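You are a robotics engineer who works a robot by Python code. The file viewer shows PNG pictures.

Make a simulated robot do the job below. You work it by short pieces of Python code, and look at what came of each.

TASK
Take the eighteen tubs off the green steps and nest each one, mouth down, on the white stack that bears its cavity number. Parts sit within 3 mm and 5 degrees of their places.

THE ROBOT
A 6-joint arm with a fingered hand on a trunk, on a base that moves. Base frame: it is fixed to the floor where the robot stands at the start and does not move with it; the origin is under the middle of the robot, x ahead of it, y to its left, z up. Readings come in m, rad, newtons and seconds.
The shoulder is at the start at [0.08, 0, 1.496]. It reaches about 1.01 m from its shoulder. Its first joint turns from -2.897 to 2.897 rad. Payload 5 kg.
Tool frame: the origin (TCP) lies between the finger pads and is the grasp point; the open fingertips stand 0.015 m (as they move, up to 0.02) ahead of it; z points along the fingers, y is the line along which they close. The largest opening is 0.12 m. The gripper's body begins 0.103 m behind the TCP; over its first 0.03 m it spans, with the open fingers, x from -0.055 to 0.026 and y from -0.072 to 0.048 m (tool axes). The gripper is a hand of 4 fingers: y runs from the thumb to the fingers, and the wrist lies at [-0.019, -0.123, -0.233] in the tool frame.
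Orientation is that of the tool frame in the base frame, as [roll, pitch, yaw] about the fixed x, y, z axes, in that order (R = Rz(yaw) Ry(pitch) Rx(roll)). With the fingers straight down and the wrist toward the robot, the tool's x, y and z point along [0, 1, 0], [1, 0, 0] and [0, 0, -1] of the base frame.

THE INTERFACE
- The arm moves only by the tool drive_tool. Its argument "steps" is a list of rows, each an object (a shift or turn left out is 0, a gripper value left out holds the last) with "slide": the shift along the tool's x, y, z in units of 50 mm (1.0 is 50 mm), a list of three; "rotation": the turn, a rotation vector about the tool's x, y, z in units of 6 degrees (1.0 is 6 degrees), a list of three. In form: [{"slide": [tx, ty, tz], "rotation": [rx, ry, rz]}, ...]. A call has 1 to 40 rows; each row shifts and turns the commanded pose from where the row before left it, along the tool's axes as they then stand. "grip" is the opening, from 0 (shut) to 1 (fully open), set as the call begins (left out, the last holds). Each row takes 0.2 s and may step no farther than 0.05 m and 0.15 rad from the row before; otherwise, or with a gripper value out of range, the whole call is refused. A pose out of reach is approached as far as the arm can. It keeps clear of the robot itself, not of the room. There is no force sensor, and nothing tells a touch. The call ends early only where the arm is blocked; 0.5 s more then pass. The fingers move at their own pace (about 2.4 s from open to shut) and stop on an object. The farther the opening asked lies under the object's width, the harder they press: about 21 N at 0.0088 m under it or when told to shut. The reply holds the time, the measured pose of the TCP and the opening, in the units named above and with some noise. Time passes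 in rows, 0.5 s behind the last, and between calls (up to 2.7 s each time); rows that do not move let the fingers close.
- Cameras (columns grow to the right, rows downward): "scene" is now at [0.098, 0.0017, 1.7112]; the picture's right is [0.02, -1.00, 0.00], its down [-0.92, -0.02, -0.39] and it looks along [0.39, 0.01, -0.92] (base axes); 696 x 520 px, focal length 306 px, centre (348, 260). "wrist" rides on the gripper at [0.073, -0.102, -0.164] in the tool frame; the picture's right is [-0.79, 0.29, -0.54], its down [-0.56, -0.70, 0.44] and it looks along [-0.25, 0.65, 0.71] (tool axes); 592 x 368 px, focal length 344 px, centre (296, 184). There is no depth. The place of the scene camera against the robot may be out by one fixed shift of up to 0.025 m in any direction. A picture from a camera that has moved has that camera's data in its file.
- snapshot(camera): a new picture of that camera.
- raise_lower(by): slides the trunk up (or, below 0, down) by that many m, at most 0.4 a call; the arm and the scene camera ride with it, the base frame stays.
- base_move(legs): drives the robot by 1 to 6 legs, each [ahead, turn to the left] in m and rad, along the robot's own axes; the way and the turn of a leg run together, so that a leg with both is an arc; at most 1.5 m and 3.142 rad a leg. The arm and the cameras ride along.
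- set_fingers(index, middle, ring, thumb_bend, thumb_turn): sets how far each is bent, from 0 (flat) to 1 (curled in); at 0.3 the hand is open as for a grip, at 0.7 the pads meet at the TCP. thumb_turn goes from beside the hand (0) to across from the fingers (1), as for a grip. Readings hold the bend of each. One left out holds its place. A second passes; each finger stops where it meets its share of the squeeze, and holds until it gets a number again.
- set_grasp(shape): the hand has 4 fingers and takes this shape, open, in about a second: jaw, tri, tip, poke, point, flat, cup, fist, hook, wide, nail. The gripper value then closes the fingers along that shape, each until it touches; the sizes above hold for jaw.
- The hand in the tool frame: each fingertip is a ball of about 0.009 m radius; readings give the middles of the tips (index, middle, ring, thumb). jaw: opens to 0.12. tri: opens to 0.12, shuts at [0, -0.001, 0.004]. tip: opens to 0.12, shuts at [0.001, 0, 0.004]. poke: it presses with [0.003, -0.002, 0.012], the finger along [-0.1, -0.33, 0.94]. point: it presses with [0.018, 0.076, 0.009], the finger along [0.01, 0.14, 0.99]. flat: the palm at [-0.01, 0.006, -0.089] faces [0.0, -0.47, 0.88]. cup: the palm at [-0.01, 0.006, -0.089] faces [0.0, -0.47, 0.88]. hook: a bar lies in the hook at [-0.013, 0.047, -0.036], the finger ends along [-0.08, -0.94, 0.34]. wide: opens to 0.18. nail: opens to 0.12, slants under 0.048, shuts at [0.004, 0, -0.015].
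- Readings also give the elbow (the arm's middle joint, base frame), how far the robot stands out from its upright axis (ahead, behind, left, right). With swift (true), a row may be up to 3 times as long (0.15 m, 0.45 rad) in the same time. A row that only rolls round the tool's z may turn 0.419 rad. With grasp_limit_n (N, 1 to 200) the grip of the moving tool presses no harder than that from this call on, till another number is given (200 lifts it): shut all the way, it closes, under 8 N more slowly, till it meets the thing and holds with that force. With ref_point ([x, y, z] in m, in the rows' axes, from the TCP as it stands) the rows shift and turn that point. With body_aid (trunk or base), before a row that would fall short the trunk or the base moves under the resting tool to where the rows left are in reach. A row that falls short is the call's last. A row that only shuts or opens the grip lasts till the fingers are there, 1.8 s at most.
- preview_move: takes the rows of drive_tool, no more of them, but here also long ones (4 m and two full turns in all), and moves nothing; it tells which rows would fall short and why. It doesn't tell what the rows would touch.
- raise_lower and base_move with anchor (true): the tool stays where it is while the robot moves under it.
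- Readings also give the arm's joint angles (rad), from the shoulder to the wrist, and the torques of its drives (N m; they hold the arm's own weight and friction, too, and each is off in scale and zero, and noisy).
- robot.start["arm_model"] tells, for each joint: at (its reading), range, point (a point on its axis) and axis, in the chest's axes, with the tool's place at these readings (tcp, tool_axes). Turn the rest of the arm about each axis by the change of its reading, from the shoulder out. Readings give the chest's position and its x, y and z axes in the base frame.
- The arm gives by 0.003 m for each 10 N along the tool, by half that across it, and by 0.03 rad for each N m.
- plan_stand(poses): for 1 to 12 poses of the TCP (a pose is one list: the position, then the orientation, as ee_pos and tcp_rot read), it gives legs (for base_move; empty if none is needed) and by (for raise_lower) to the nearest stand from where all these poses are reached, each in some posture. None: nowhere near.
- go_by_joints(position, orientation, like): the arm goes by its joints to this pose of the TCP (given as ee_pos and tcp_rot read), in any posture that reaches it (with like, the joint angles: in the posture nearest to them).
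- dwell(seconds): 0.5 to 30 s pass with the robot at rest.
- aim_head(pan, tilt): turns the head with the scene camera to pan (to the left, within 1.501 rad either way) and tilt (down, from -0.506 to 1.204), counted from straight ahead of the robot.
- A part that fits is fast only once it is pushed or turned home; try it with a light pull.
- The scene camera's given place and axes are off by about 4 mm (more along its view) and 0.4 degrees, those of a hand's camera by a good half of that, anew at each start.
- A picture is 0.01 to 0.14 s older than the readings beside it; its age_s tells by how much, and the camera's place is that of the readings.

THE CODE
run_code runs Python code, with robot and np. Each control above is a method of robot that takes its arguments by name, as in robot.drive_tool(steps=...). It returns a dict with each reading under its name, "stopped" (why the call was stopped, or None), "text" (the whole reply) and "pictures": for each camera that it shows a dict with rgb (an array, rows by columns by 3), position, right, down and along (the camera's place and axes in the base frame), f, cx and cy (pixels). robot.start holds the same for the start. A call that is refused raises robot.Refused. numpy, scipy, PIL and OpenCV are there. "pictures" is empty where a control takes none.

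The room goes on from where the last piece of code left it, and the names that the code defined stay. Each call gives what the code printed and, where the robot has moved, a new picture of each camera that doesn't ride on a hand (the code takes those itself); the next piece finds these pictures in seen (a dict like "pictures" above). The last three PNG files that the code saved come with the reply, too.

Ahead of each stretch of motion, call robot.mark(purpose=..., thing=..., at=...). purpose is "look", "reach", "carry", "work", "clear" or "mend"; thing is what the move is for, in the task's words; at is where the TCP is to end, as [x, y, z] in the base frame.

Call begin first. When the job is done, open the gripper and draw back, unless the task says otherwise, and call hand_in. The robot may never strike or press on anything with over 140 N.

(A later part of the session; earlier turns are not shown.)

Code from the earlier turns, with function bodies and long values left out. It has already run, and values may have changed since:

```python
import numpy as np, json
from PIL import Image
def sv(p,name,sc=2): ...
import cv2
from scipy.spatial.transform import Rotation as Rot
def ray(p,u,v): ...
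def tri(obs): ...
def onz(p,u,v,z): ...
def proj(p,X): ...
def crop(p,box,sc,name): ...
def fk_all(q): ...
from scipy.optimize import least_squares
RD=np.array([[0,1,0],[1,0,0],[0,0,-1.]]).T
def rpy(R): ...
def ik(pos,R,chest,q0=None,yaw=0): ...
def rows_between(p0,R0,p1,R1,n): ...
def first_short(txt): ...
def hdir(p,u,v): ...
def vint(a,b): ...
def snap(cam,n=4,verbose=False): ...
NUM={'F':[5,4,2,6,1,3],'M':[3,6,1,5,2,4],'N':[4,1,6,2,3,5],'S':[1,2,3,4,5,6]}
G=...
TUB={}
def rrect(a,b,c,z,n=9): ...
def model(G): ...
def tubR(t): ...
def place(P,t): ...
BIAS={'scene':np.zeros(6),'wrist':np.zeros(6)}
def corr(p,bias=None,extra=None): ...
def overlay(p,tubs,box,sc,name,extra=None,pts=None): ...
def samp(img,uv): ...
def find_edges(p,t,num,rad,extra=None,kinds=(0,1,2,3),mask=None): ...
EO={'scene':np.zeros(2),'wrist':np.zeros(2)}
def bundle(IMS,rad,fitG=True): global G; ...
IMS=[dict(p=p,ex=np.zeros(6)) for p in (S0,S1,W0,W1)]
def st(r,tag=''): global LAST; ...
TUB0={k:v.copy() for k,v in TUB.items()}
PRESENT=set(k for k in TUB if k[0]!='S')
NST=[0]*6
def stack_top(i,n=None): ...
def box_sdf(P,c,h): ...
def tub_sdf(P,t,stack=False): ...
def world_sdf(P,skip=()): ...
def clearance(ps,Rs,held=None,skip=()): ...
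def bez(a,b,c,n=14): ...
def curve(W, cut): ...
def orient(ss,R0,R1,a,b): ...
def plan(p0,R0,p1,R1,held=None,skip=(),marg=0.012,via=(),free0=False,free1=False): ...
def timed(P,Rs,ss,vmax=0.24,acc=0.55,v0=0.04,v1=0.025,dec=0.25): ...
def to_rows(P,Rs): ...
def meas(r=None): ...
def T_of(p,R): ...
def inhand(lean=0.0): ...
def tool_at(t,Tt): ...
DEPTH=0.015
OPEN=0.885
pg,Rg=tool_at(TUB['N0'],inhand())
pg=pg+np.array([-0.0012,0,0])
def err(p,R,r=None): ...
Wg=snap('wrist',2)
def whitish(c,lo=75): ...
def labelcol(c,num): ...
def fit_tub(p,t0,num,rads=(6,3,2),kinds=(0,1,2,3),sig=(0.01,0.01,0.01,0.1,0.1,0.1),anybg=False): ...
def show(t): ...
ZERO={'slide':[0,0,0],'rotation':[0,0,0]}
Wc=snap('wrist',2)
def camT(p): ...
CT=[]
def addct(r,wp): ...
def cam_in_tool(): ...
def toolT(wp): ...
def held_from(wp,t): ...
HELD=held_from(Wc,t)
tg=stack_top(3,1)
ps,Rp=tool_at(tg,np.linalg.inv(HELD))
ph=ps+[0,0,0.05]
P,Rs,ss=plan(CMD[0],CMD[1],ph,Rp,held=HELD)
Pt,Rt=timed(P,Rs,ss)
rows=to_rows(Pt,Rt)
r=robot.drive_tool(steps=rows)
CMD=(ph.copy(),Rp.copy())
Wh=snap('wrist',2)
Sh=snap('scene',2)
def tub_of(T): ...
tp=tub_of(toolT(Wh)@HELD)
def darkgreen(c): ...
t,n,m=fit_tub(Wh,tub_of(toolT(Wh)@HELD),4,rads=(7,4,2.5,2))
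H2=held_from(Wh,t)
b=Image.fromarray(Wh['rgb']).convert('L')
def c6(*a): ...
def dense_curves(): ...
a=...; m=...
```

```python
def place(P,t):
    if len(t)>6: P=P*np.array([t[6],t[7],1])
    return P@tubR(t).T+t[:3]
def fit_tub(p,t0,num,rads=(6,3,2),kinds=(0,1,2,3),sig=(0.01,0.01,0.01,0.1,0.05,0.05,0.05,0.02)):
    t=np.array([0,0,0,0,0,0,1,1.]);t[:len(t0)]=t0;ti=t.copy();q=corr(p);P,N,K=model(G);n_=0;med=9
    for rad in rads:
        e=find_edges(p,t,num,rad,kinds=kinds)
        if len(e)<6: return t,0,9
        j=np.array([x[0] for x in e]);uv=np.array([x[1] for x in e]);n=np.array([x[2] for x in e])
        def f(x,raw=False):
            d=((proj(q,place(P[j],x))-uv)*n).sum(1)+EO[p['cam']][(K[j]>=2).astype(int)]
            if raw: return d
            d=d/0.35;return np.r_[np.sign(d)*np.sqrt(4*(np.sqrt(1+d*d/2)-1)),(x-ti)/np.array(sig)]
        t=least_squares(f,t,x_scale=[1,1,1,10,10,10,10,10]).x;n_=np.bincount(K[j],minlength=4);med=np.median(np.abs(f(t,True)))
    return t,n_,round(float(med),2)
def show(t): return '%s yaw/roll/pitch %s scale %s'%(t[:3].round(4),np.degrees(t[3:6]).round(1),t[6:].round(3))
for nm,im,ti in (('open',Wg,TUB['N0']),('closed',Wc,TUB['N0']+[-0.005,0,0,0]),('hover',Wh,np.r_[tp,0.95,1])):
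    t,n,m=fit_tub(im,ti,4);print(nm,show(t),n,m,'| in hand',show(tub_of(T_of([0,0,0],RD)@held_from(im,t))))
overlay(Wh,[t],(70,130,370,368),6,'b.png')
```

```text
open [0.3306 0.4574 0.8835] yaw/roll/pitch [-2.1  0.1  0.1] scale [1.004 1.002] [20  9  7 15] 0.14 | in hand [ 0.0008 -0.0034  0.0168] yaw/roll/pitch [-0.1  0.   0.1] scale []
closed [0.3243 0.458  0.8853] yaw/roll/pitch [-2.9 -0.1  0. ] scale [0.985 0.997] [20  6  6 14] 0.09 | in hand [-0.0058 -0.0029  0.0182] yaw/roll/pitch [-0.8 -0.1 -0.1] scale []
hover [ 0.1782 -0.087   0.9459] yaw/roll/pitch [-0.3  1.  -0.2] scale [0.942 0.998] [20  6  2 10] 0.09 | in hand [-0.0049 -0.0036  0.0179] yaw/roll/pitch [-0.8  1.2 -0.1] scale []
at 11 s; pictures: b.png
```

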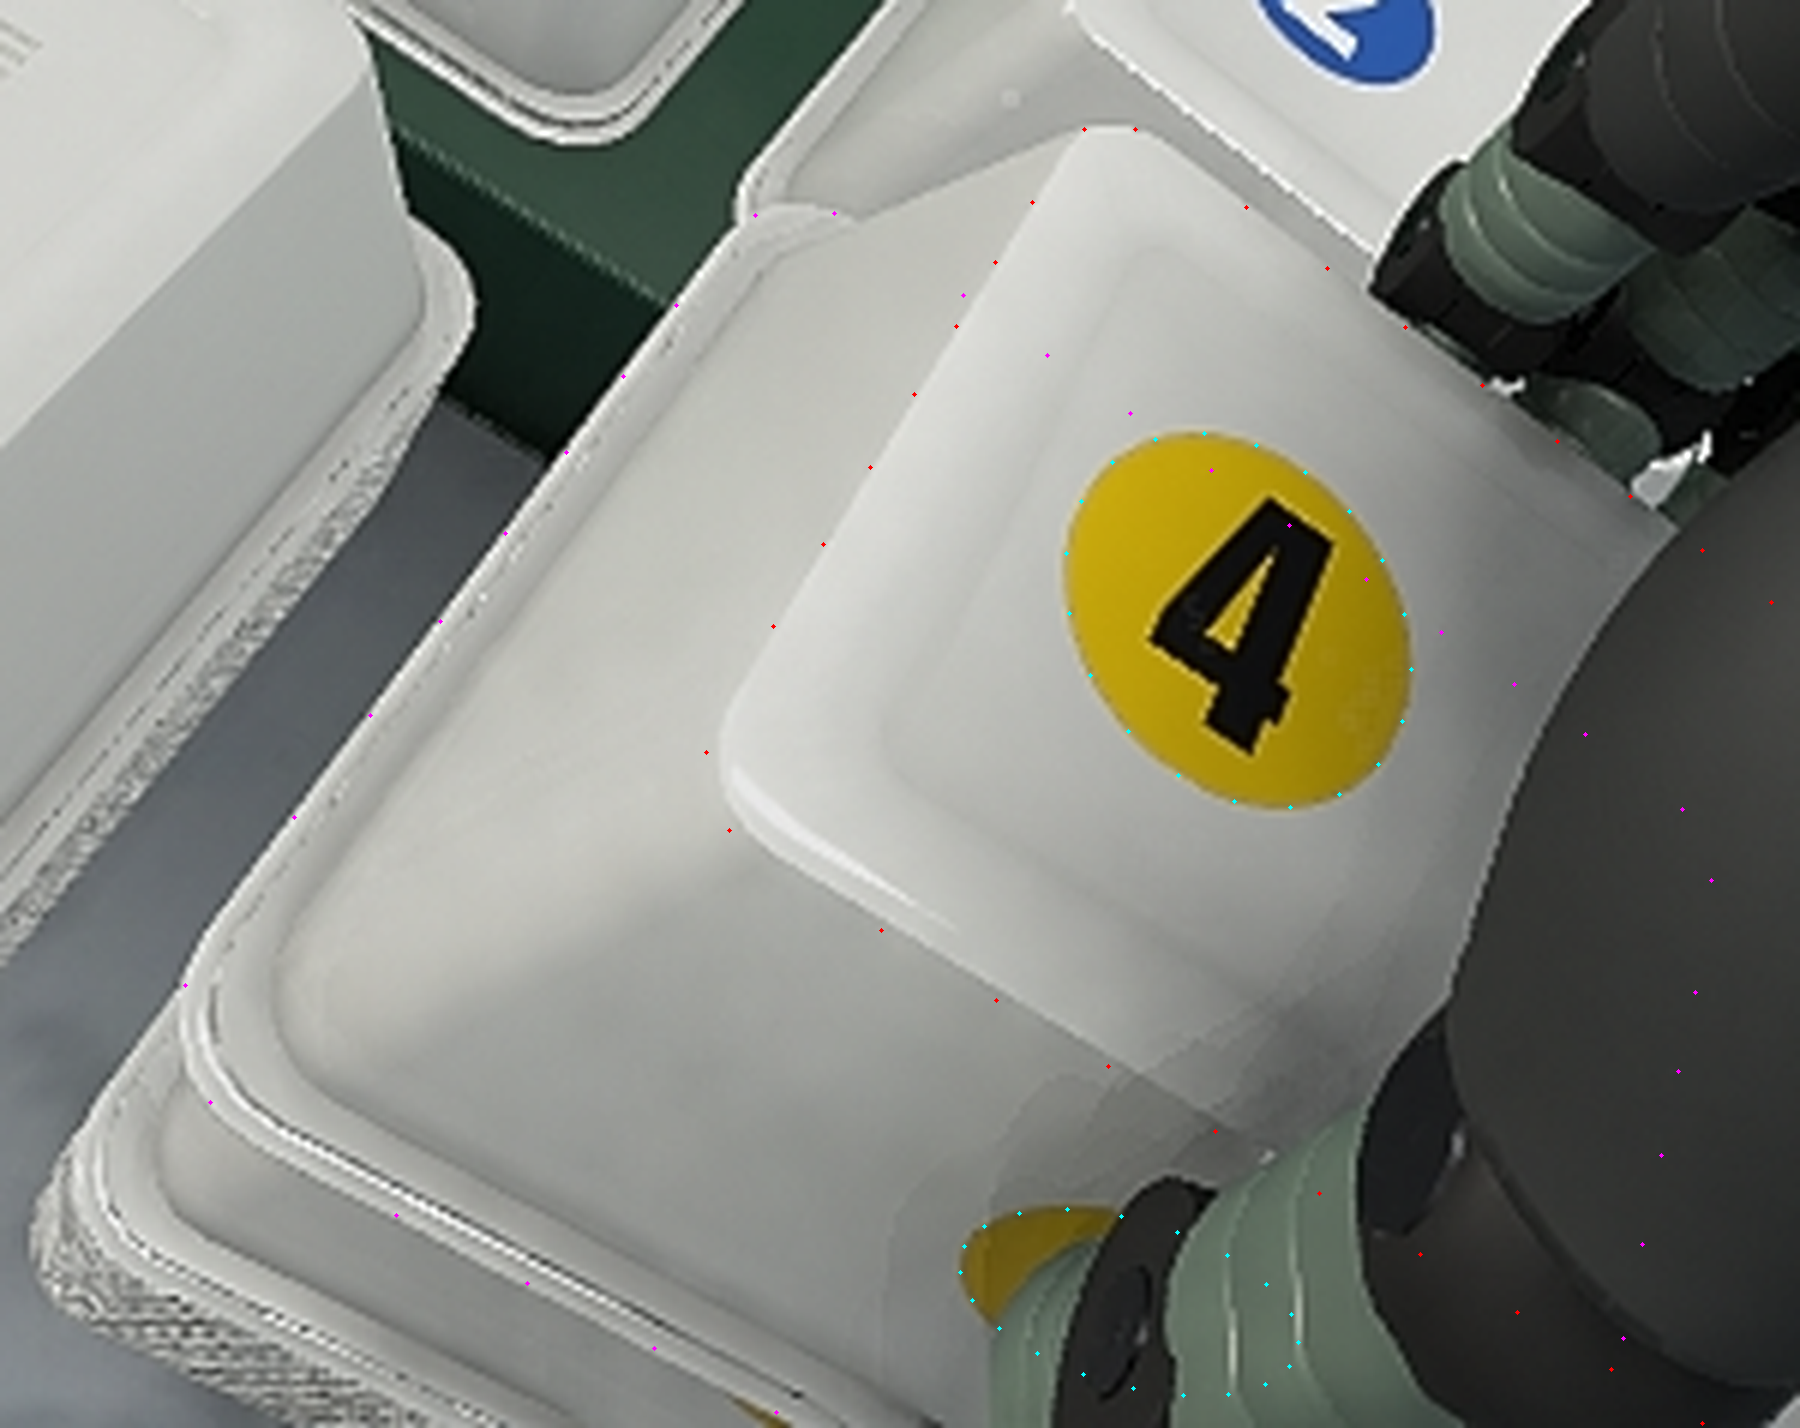

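```python
PITCH=0.006
def line_rows(p0,R0,p1,R1,**kw):
    n=max(8,int(np.linalg.norm(p1-p0)/0.002));ss=np.linspace(0,np.linalg.norm(p1-p0),n);P=p0+np.outer(ss/ss[-1],p1-p0)
    return to_rows(*timed(P,orient(ss,R0,R1,0,0),ss,**kw))
p1=CMD[0]+np.array([0.0005,0,-0.052])
rows=line_rows(CMD[0],CMD[1],p1,CMD[1],vmax=0.08,dec=0.12,v1=0.015);print(len(rows))
r=robot.drive_tool(steps=rows,grip=0.0,grasp_limit_n=3);st(r,'lower N0');CMD=(p1,CMD[1]);err(*CMD);print(r['fingertips'],r['joint torques'])
Wp=snap('wrist',2);addct(r,Wp)
H2=held_from(Wh,t);tp=tub_of(toolT(Wp)@H2);t2,n,m=fit_tub(Wp,np.r_[tp,0.97,1],4);print('pred',show(tp));print('fit',show(t2),n,m)
overlay(Wp,[t2],(0,100,400,368),4,'b.png')
```

```text
5
lower N0 t 12.6 pos [0.184, -0.0827, 0.8757] rot [-3.139, 0.005, 1.58] w 0.0904 stopped None
  err mm [ 0.2  0.3 -0.9] deg [-0.08  0.22 -0.25]
[[0.0076, 0.0508, 0.0047], [-0.0144, 0.0522, 0.0048], [-0.0359, 0.05, 0.0008], [0.0006, -0.057, 0.0038]] [-1.08, 8.33, -1.36, 10.18, 0.45, 1.44, -0.04]
pred [ 0.1799 -0.0861  0.8949] yaw/roll/pitch [-0.2  0.9 -0.1] scale []
fit [ 0.1787 -0.0858  0.8941] yaw/roll/pitch [0.2 0.4 0.3] scale [0.972 1.002] [20  6  2  9] 0.15
at 13 s; pictures: scene, b.png
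```

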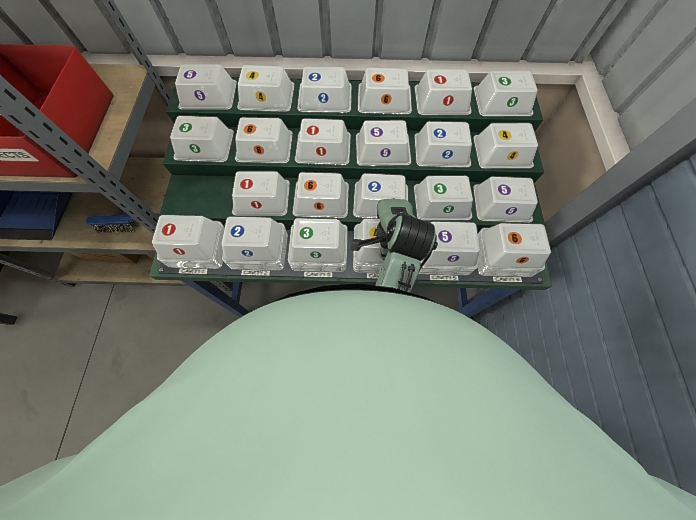

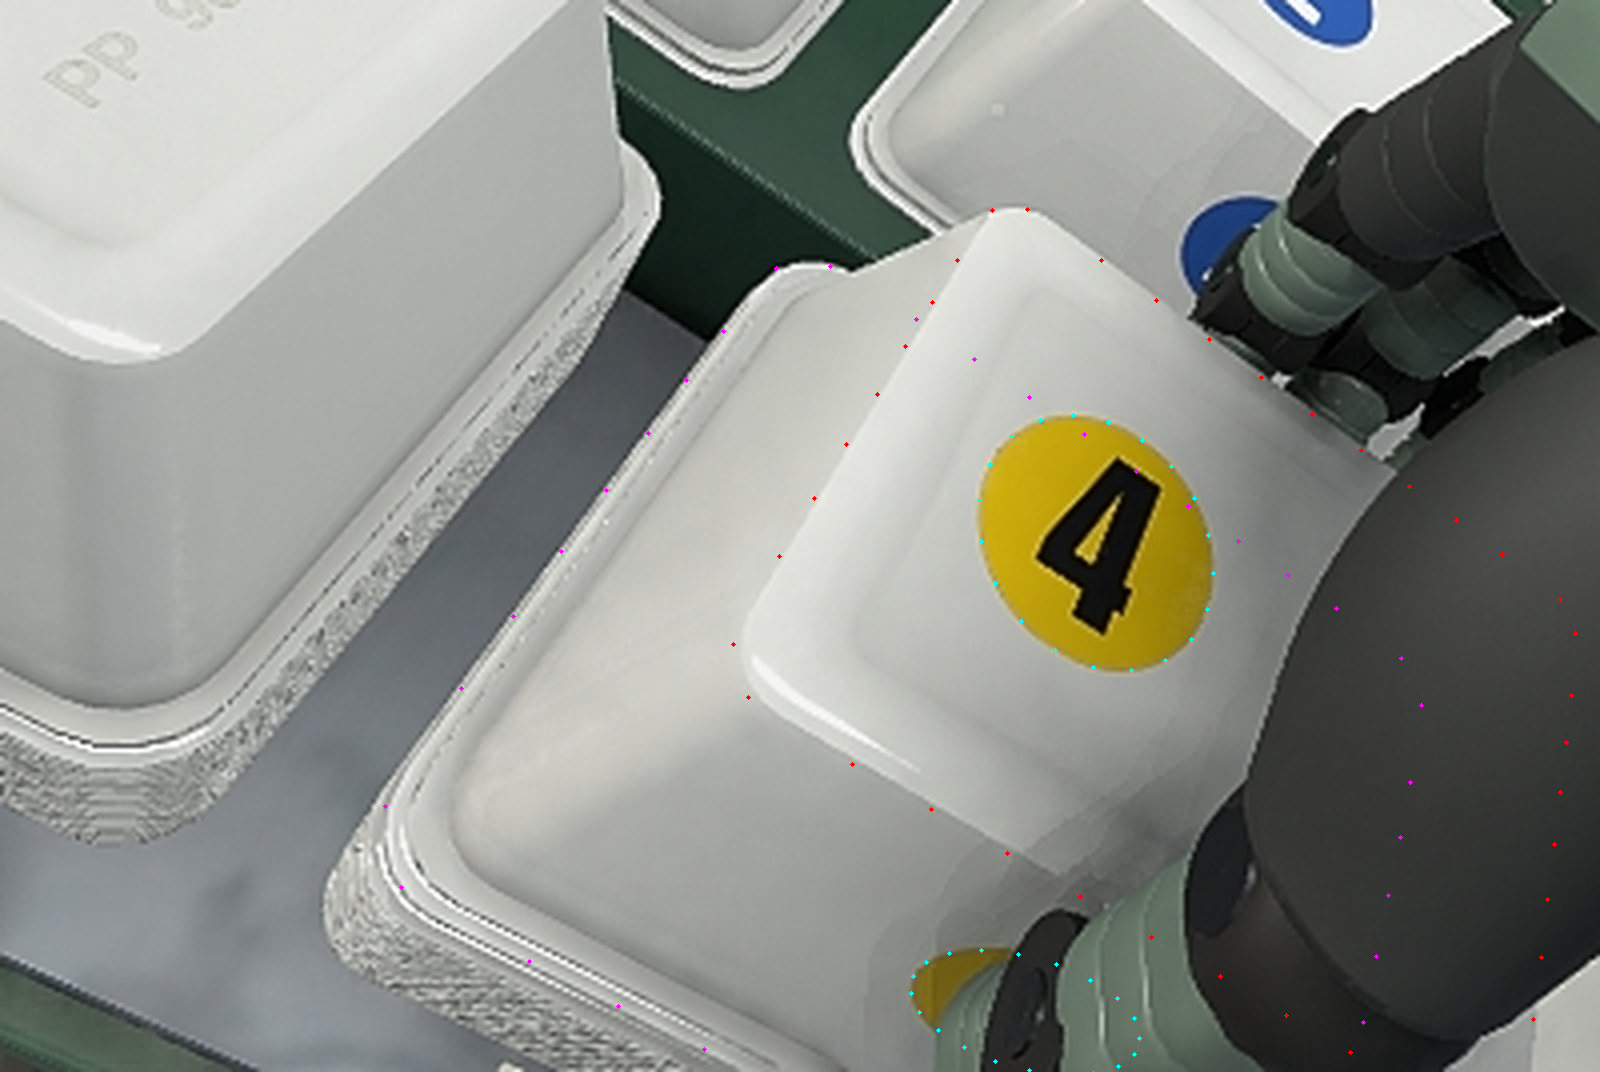

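```python
robot.mark(purpose='clear',thing='tub 4 on the stack of cavity 4',at=CMD[0].tolist())
r=robot.drive_tool(steps=[ZERO],grip=OPEN);st(r,'open');err(*CMD);print(r['fingertips'])
Wr=snap('wrist',2);addct(r,Wr)
t3,n,m=fit_tub(Wr,stack_top(3,1),4);print('fit',show(t3),n,m)
t3,n,m=fit_tub(Wr,stack_top(3,1),4,sig=(.01,.01,.01,.1,.05,.05,1e-4,1e-4));print('fit rigid',show(t3),n,m)
overlay(Wr,[t3,TUB0['S2']],(0,100,400,368),4,'b.png');crop(Wr,(0,250,170,368),10,'a.png')
```

```text
open t 14.0 pos [0.1841, -0.0828, 0.8754] rot [-3.141, 0.005, 1.58] w 0.1068 stopped None
  err mm [ 0.3  0.2 -1.2] deg [-0.08  0.1  -0.25]
[[0.0081, 0.0616, 0.0047], [-0.0155, 0.0621, 0.0058], [-0.0354, 0.0627, 0.0], [-0.0004, -0.0636, 0.0044]]
fit [ 0.1792 -0.0853  0.8891] yaw/roll/pitch [0.  0.1 0.2] scale [1.002 1.001] [20  8  1  9] 0.14
fit rigid [ 0.179  -0.0852  0.8894] yaw/roll/pitch [0.  0.1 0.1] scale [1. 1.] [20  8  1  9] 0.12
at 14 s; pictures: scene, b.png, a.png
```

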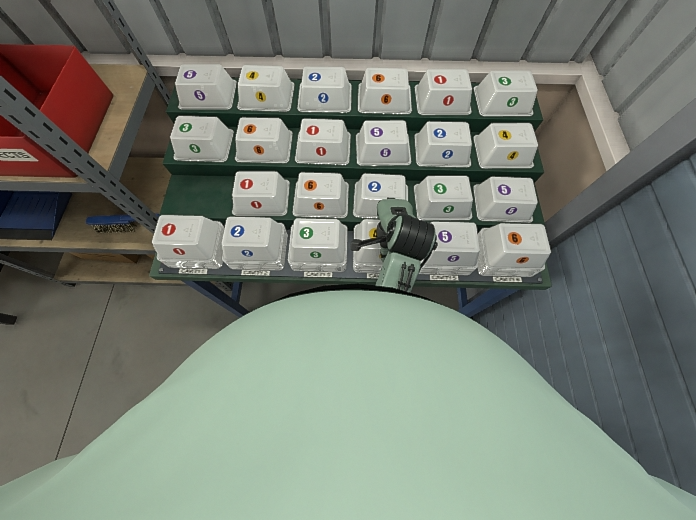

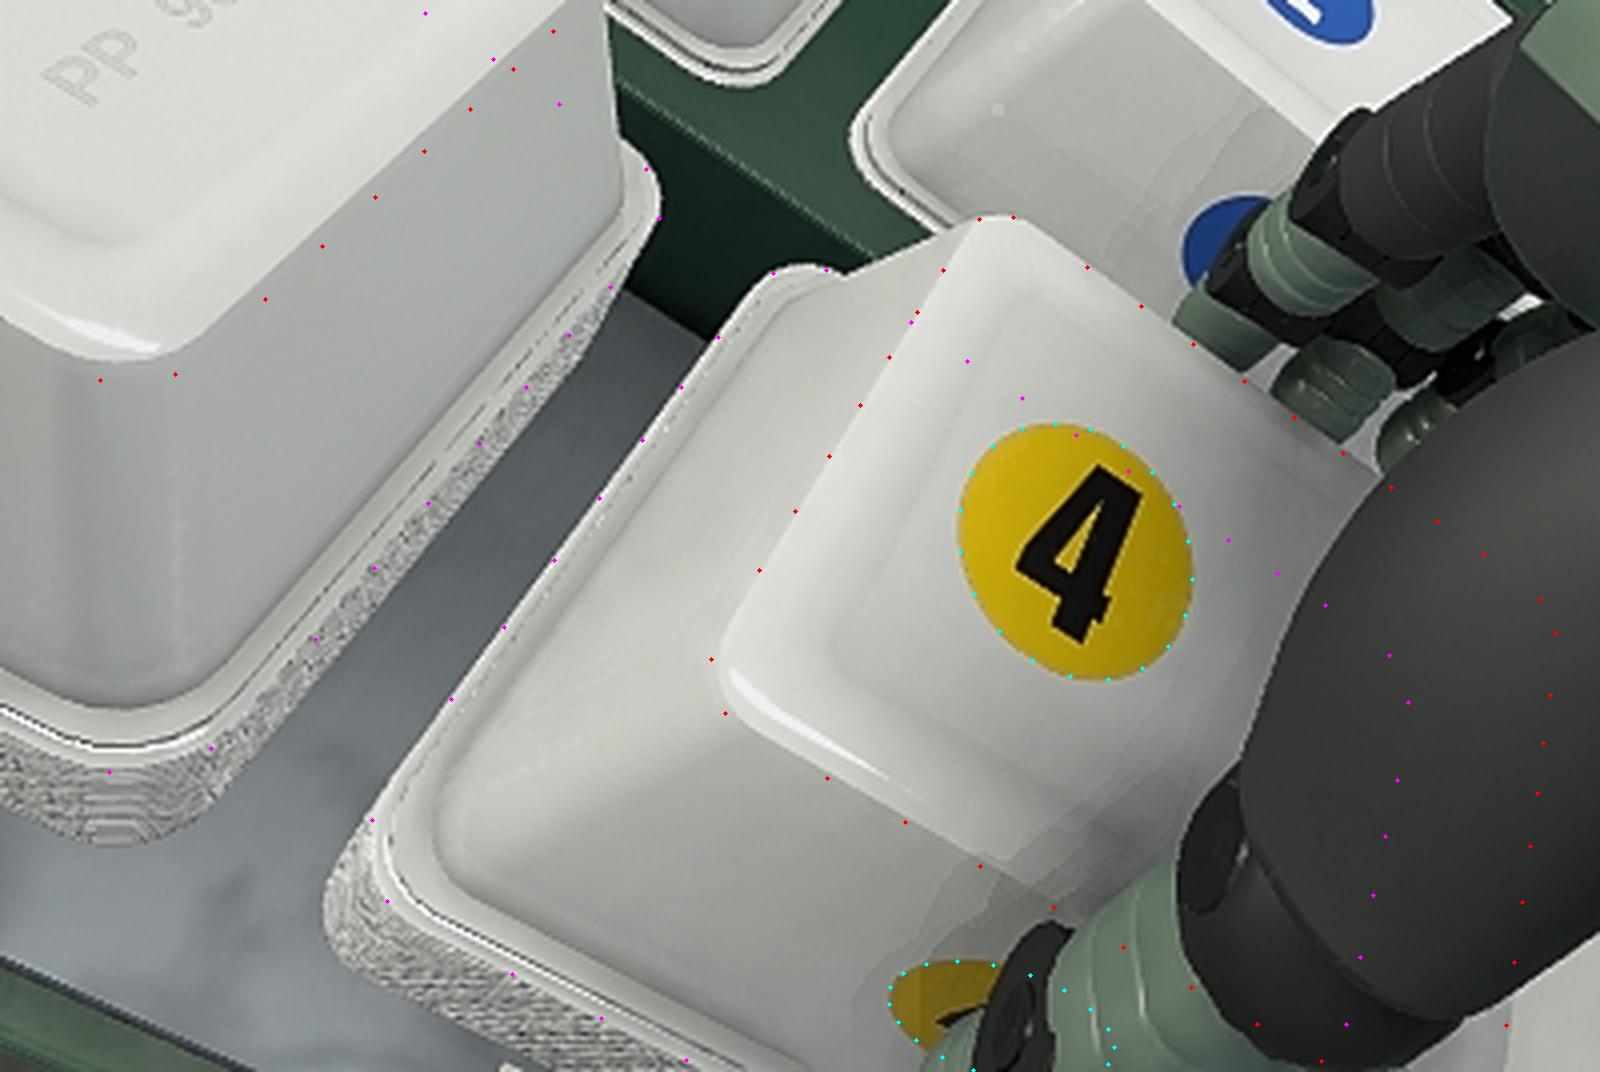

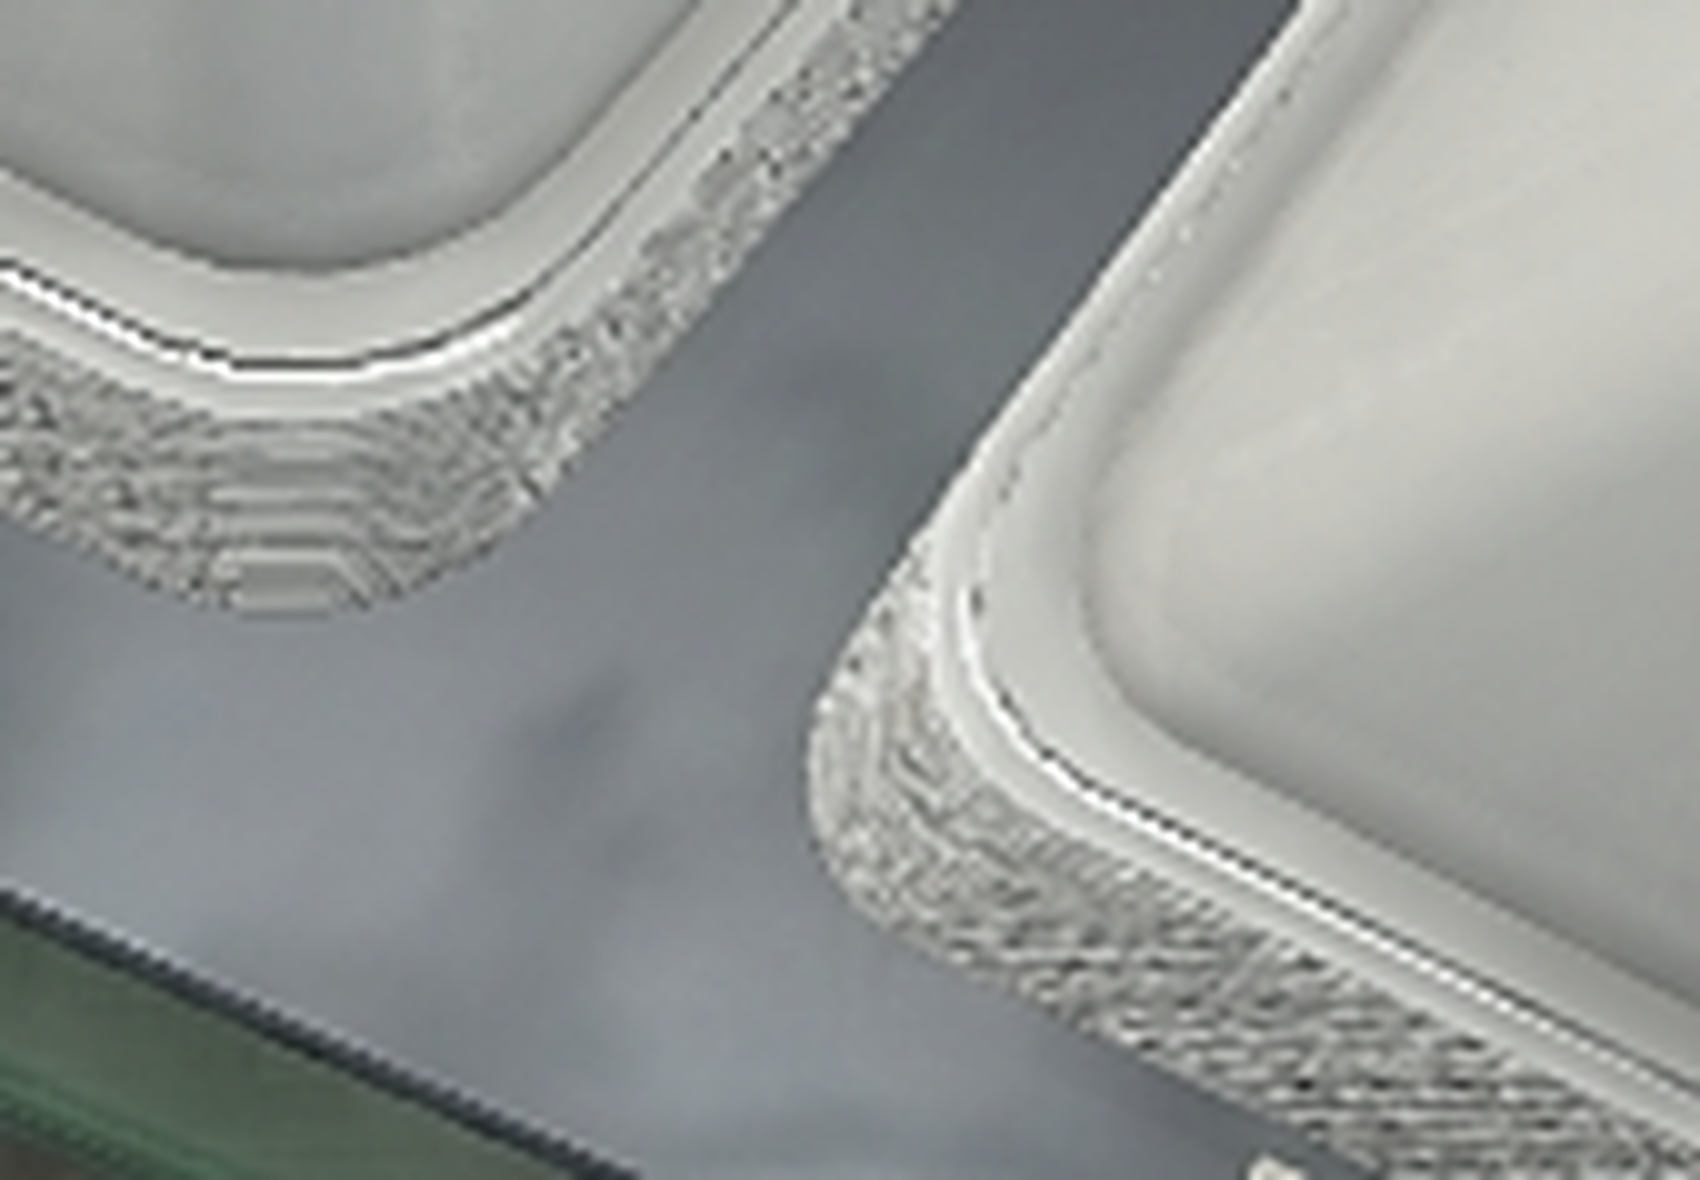

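```python
NST[3]=1;PITCH=0.005
_dg=darkgreen
def darkgreen(c): return c[0]<85 and c[1]>c[0]+5 and c[1]<115 and c[1]>=c[2]
IMS.append(dict(p=Wh,ex=np.zeros(6),vis=['N2','N3','M3','M2','F4','F3']))
IMS.append(dict(p=Wr,ex=np.zeros(6),vis=['N2','N3','M3','F4']))
IMS.append(dict(p=Sh,ex=np.zeros(6),vis=[k for k in TUB if k not in('N0','S3','N3','S4')]))
obs,res=bundle(IMS,1.8);obs,res=bundle(IMS,1.5)
darkgreen=_dg
print({k:round(float(v),4) for k,v in G.items()},BIAS,EO)
for k,t in TUB.items(): print(k,t[:3],np.degrees(t[3]).round(1),end=' | ' if k[1]!='5' else '\n')
t3,n,m=fit_tub(Wr,stack_top(3,1),4,sig=(.01,.01,.01,.1,.05,.05,1e-4,1e-4));print('fit rigid',show(t3),n,m)
```

```text
im 0 877 med 0.116; im 1 1461 med 0.115; im 2 92 med 0.109; im 3 260 med 0.114; im 4 1414 med 0.11; im 5 238 med 0.094; im 6 145 med 0.19; im 7 216 med 0.107; im 8 147 med 0.134; im 9 1217 med 0.109; 
im 0 874 med 0.117; im 1 1463 med 0.115; im 2 92 med 0.099; im 3 258 med 0.116; im 4 1414 med 0.108; im 5 237 med 0.094; im 6 138 med 0.189; im 7 214 med 0.103; im 8 141 med 0.121; im 9 1218 med 0.108; 
{'ly': 0.0249, 'lx': -0.0001, 'rT': 0.0179, 'sx': 0.0496, 'sz': 0.0273, 'rS': 0.015, 'a': 0.0428, 'b': 0.0595, 'c': 0.008, 'A': 0.0624, 'B': 0.0794, 'C': 0.014, 'H': 0.0639, 'slope': 0.2} {'scene': array([-0.001 , -0.0146,  0.0054, -0.0057, -0.0005, -0.0071]), 'wrist': array([-0.0007,  0.    , -0.0004,  0.    ,  0.0037,  0.0027])} {'scene': array([-0.1433,  0.4001]), 'wrist': array([-0.0331,  0.6256])}
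F0 [0.6271 0.4511 0.9839] 1.8 | F1 [0.6273 0.2724 0.9836] -1.1 | F2 [0.6272 0.0932 0.9837] 0.5 | F3 [ 0.6272 -0.0883  0.9838] -0.4 | F4 [ 0.6275 -0.2643  0.9836] 2.0 | F5 [ 0.6273 -0.4471  0.9838] 2.3
M0 [0.4772 0.4535 0.934 ] -0.8 | M1 [0.477  0.2712 0.9341] 0.1 | M2 [0.4771 0.0932 0.9341] -0.9 | M3 [ 0.4771 -0.0868  0.9341] 2.3 | M4 [ 0.4773 -0.2642  0.9341] 0.0 | M5 [ 0.4774 -0.4459  0.9342] 2.2
N0 [0.3306 0.4572 0.8842] -2.3 | N1 [0.3271 0.2727 0.8843] 1.6 | N2 [0.3272 0.0944 0.8844] -0.3 | N3 [ 0.3272 -0.0835  0.8844] -1.9 | N4 [ 0.3273 -0.2656  0.8843] 2.3 | N5 [ 0.3276 -0.4432  0.8842] -0.9
S0 [0.1781 0.4533 0.8843] -0.3 | S1 [0.1789 0.2742 0.8829] -0.1 | S2 [0.1792 0.0942 0.8823] -0.1 | S3 [ 0.1784 -0.0855  0.8842] 0.3 | S4 [ 0.1788 -0.2657  0.8836] 0.3 | S5 [ 0.1786 -0.4453  0.8844] -0.0
fit rigid [ 0.1787 -0.0852  0.8895] yaw/roll/pitch [-0.   0.1  0.1] scale [1. 1.] [20  8  1  9] 0.13
at 14 s; pictures: none, as the robot has not moved
```

```python
for i in range(6): TUB0['S%d'%i]=np.array([0.1786,-0.0852+0.1798*(3-i),0.8843,0.0005])
def inhand(lean=0.0): return T_of([0.0015,0.004,-DEPTH],Rot.from_euler('x',lean).as_matrix()@RD)
def num(k): return NUM[k[0]][int(k[1])]
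CNAME={'N':'lowest','M':'middle','F':'top'}
def go(P,Rs,ss,**kw):
    global CMD
    Pt,Rt=timed(P,Rs,ss);rows=to_rows(Pt,Rt)
    pv=robot.preview_move(steps=rows)['text']
    if not pv.startswith('every row'): raise RuntimeError(pv)
    r=robot.drive_tool(steps=rows,**kw);CMD=(Pt[-1].copy(),Rt[-1].copy())
    return r,len(rows)
def wshot():
    w=snap('wrist',2);addct(LAST,w);return w
RIG=(.01,.01,.002,.1,.005,.005,1e-4,1e-4)
def reach(k,lean=0.0,**kw):
    global WG
    pg,Rg=tool_at(TUB[k],inhand(lean));P,Rs,ss=plan(CMD[0],CMD[1],pg,Rg,**kw)
    robot.mark(purpose='reach',thing='tub %d on the %s green step'%(num(k),CNAME[k[0]]),at=pg.tolist())
    r,n=go(P,Rs,ss,grip=OPEN,grasp_limit_n=3);st(r,'reach %s (%d rows)'%(k,n));e=err(*CMD)
    assert r['stopped'] is None and np.abs(e[0]).max()<5
    WG=wshot();t,n,m=fit_tub(WG,TUB[k],num(k),sig=RIG);print('  seen',show(t[:4]),'off map',((t[:3]-TUB[k][:3])*1000).round(1),n,m)
    assert m<0.6 and np.abs(t[:2]-TUB[k][:2]).max()<0.005
    return t
def grip(k,t):
    global HELD,WC,CUR
    CUR=k;c=num(k)-1
    robot.mark(purpose='carry',thing='tub %d to the stack of cavity %d'%(c+1,c+1),at=(stack_top(c,NST[c]+1)[:3]+[0.004,0.004,-DEPTH]).tolist())
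    r=robot.drive_tool(steps=[ZERO],grip=0.0,grasp_limit_n=3);st(r,'close');print('  ',r['fingertips'])
    WC=wshot();t0=t.copy();t0[0]-=0.003;t2,n,m=fit_tub(WC,t0,num(k),sig=(.01,.01,.0005,.1,.01,.01,.03,.002))
    HELD=held_from(WC,t2);print('  held',show(t2),n,m,'| in hand',show(tub_of(T_of([0,0,0],RD)@HELD)))
    assert m<0.6 and 0.086<r['grip_width']<0.101
    PRESENT.discard(k)
t=reach('N3');grip('N3',t)
overlay(WC,[tub_of(toolT(WC)@HELD)],(0,0,592,368),2,'w.png')
```

```text
reach N3 (9 rows) t 16.1 pos [0.3289, -0.0794, 0.8682] rot [3.141, -0.005, 1.54] w 0.1066 stopped None
  err mm [ 0.1  0.2 -1.2] deg [ 0.29 -0.04  0.17]
  seen [ 0.3276 -0.0837  0.8842] yaw/roll/pitch [-2.] scale [] off map [ 0.4 -0.2 -0.2] [20  7  8 14] 0.11
close t 17.2 pos [0.3286, -0.0794, 0.8684] rot [3.141, -0.005, 1.54] w 0.0952 stopped None
   [[0.0083, 0.053, 0.0059], [-0.0143, 0.0555, 0.0053], [-0.0362, 0.052, 0.0001], [-0.0001, -0.059, 0.0038]]
  held [ 0.3248 -0.0838  0.8839] yaw/roll/pitch [-2.2  0.  -0. ] scale [0.991 1.   ] [20  6  8 14] 0.09 | in hand [-0.0048 -0.0045  0.0158] yaw/roll/pitch [-0.5 -0.2  0. ] scale []
at 17 s; pictures: scene, w.png
```

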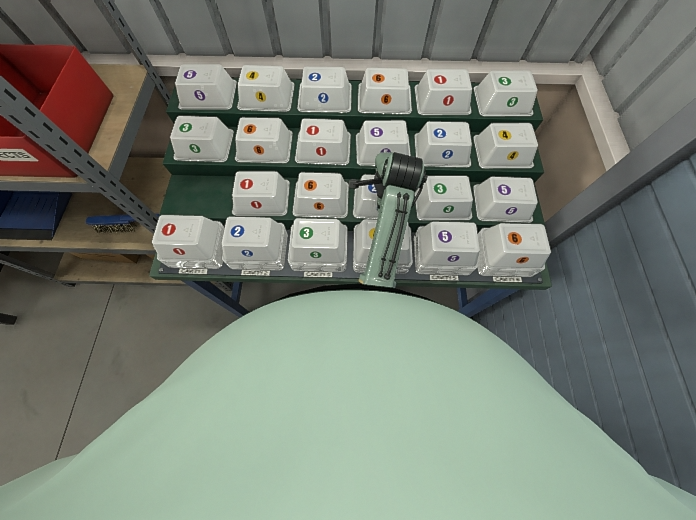

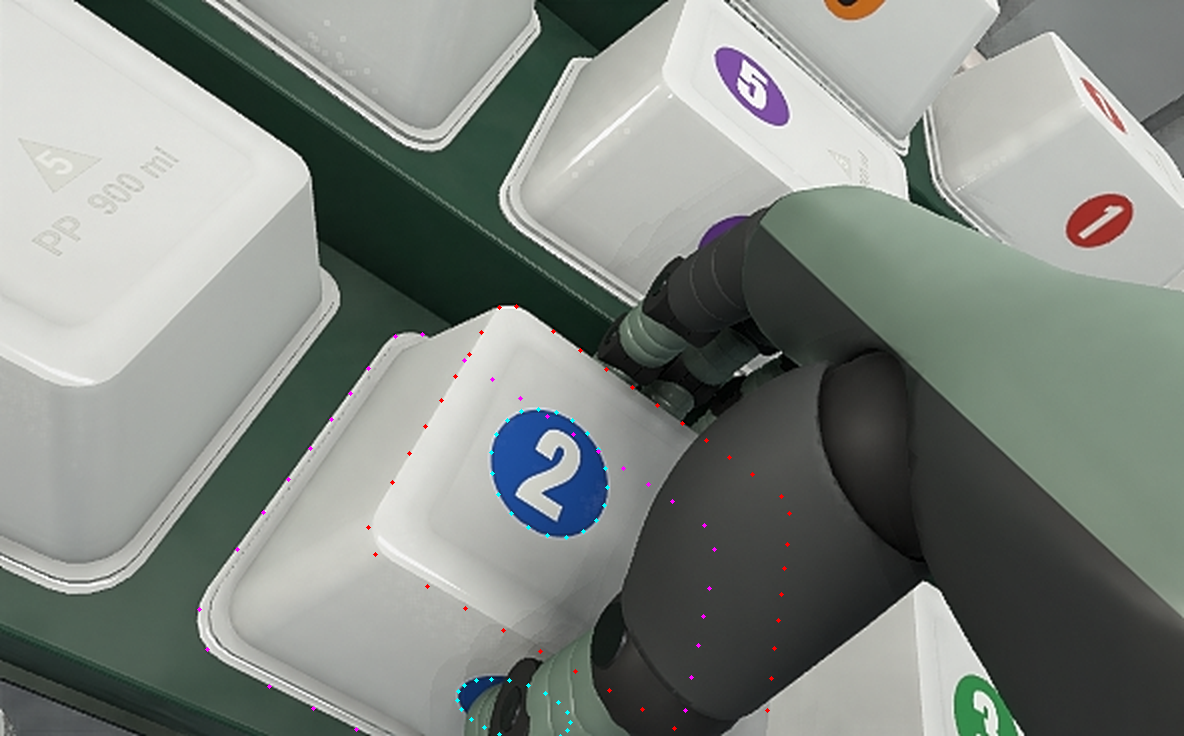

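```python
GAP=0.0045
def target():
    c=num(CUR)-1;tg=stack_top(c,NST[c]+1);tg[2]+=GAP
    H=HELD.copy();return tg,tool_at(tg,np.linalg.inv(H))
def carry(**kw):
    global WP
    tg,(ps,Rp)=target();P,Rs,ss=plan(CMD[0],CMD[1],ps,Rp,held=HELD,**kw)
    r,n=go(P,Rs,ss);st(r,'carry %s (%d rows)'%(CUR,n));e=err(*CMD)
    WP=wshot();tp=tub_of(toolT(WP)@HELD);t,n,m=fit_tub(WP,np.r_[tp,0.98,1],num(CUR),sig=(.01,.01,.01,.1,.03,.03,.03,.002))
    d=t[:3]-tg[:3];print('  at stack',show(t),'off target',(d*1000).round(1),n,m)
    assert r['stopped'] is None and m<0.6 and np.abs(d[:2]).max()<0.004 and -0.006<d[2]<0.006
RES=[]
def release():
    global CMD,WR
    c=num(CUR)-1;p1=CMD[0]+[0,0,0.001]
    robot.mark(purpose='clear',thing='tub %d on the stack of cavity %d'%(c+1,c+1),at=p1.tolist())
    r=robot.drive_tool(steps=to_rows(np.array([CMD[0],p1]),[CMD[1],CMD[1]]),grip=OPEN);CMD=(p1,CMD[1]);st(r,'open')
    NST[c]+=1;WR=wshot();tg=stack_top(c);t,n,m=fit_tub(WR,tg,c+1,sig=(.01,.01,.01,.1,.05,.05,1e-4,1e-4))
    d=t[:3]-tg[:3];print('  seated',show(t[:6]),'off nest',(d*1000).round(1),n,m);RES.append((CUR,c,NST[c],t))
    assert m<0.6 and np.abs(d).max()<0.003 and np.abs(t[3:6]).max()<0.03 and r['grip_width']>0.1
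carry();release()
overlay(WR,[RES[-1][3]],(0,0,592,368),2,'w.png')
```

```text
carry N3 (15 rows) t 20.7 pos [0.1848, 0.2813, 0.9016] rot [-3.138, -0.029, 1.582] w 0.0299 stopped None
  err mm [ 1.5  2.3 23.6] deg [1.47 0.26 0.12]
  at stack [0.1829 0.2729 0.9147] yaw/roll/pitch [-0.2  0.6 -0.6] scale [1.005 1.   ] off target [ 4.3 -1.5 20.9] [0 2 1 7] 0.19
Traceback (most recent call last):
  File "code26", line 22, in <module>
    carry();release()
    ~~~~~^^
  File "code26", line 12, in carry
    assert r['stopped'] is None and m<0.6 and np.abs(d[:2]).max()<0.004 and -0.006<d[2]<0.006
           ^^^^^^^^^^^^^^^^^^^^^^^^^^^^^^^^^^^^^^^^^^^^^^^^^^^^^^^^^^^^^^^^^^^^^^^^^^^^^^^^^^
AssertionError
at 21 s; pictures: scene
```

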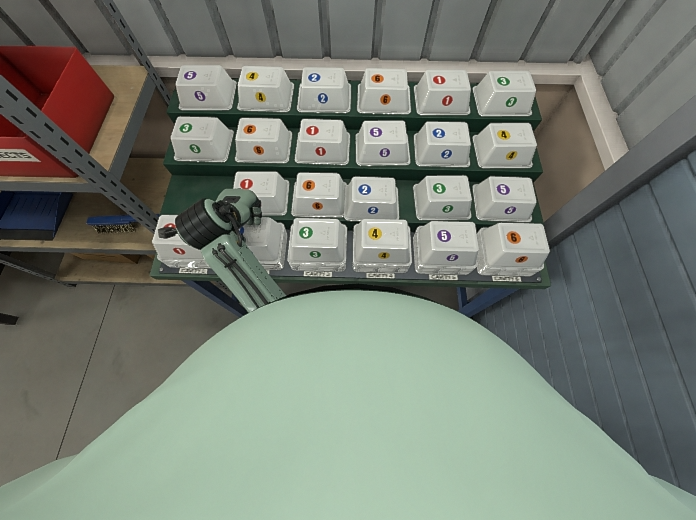

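```python
print(LAST['text'])
sv(WP,'w.png')
p1=CMD[0]+[0,0,0.07]
robot.mark(purpose='mend',thing='tub 2 that slipped from the fingers',at=p1.tolist())
rows=to_rows(np.array([CMD[0],CMD[0]+[0,0,0.03],CMD[0]+[0,0,0.058],p1]),[CMD[1]]*4)
r=robot.drive_tool(steps=rows,grip=OPEN,grasp_limit_n=8);CMD=(p1,CMD[1]);st(r,'lift off');err(*CMD);print(r['text'])
Wm=wshot();Sm=snap('scene',3);crop(Sm,(220,160,460,290),7,'a.png');sv(Wm,'b.png')
```

```text
time_s: 20.7
ee_pos: [0.1848, 0.2813, 0.9016]
tcp_rot: [-3.138, -0.029, 1.582]
grip_width: 0.0299
shape: jaw
bend: [0.63, 0.65, 0.66, 0.55, 1.0]
fingertips: [[0.0073, 0.019, 0.0053], [-0.0139, 0.0167, 0.0037], [-0.036, 0.0145, 0.0], [-0.002, -0.034, 0.0047]]
joint angles: [-0.731, 0.099, 0.0, 2.059, -0.387, -1.632, 0.6]
joint torques: [-0.9, -7.96, -1.18, -10.45, 1.38, -3.67, -0.74]
elbow: [-0.1608, 0.0531, 0.9732]
joints allow a turn about the tool's z of: [0.698, -2.094]
trunk travel left (down, up): [-0.655, 0.185]
robot x, y, heading: [-0.2988, 0.0003, 0.003]
stands out: [0.55, 0.296, 0.365, 0.338]
chest position: [-0.3033, -0.0029, 1.3774]
chest axes: [[1.0, -0.0001, 0.0032], [0.0001, 1.0, 0.0022], [-0.0032, -0.0022, 1.0]]
head pan, tilt: [0.021, 1.175]
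lift off t 21.8 pos [0.1831, 0.279, 0.9467] rot [-3.139, -0.004, 1.581] w 0.0868 stopped None
  err mm [-0.2  0.  -1.3] deg [0.04 0.19 0.06]
time_s: 21.8
ee_pos: [0.1831, 0.279, 0.9467]
tcp_rot: [-3.139, -0.004, 1.581]
grip_width: 0.0868
shape: jaw
bend: [0.41, 0.41, 0.41, 0.42, 0.99]
fingertips: [[0.0083, 0.0521, 0.005], [-0.014, 0.052, 0.0043], [-0.036, 0.0532, 0.0007], [-0.0008, -0.0533, 0.0039]]
joint angles: [-0.742, 0.159, 0.0, 2.149, -0.419, -1.777, 0.534]
joint torques: [-0.36, 15.01, -1.19, 10.05, -0.58, 1.16, -0.21]
elbow: [-0.1433, 0.068, 0.9822]
joints allow a turn about the tool's z of: [0.524, -1.745]
trunk travel left (down, up): [-0.655, 0.185]
robot x, y, heading: [-0.2987, 0.0003, 0.003]
stands out: [0.57, 0.296, 0.368, 0.338]
chest position: [-0.2988, -0.0009, 1.3764]
chest axes: [[1.0, 0.0, -0.0005], [0.0, 1.0, -0.0004], [0.0005, 0.0004, 1.0]]
head pan, tilt: [0.021, 1.175]
at 22 s; pictures: scene, w.png, a.png, b.png
```

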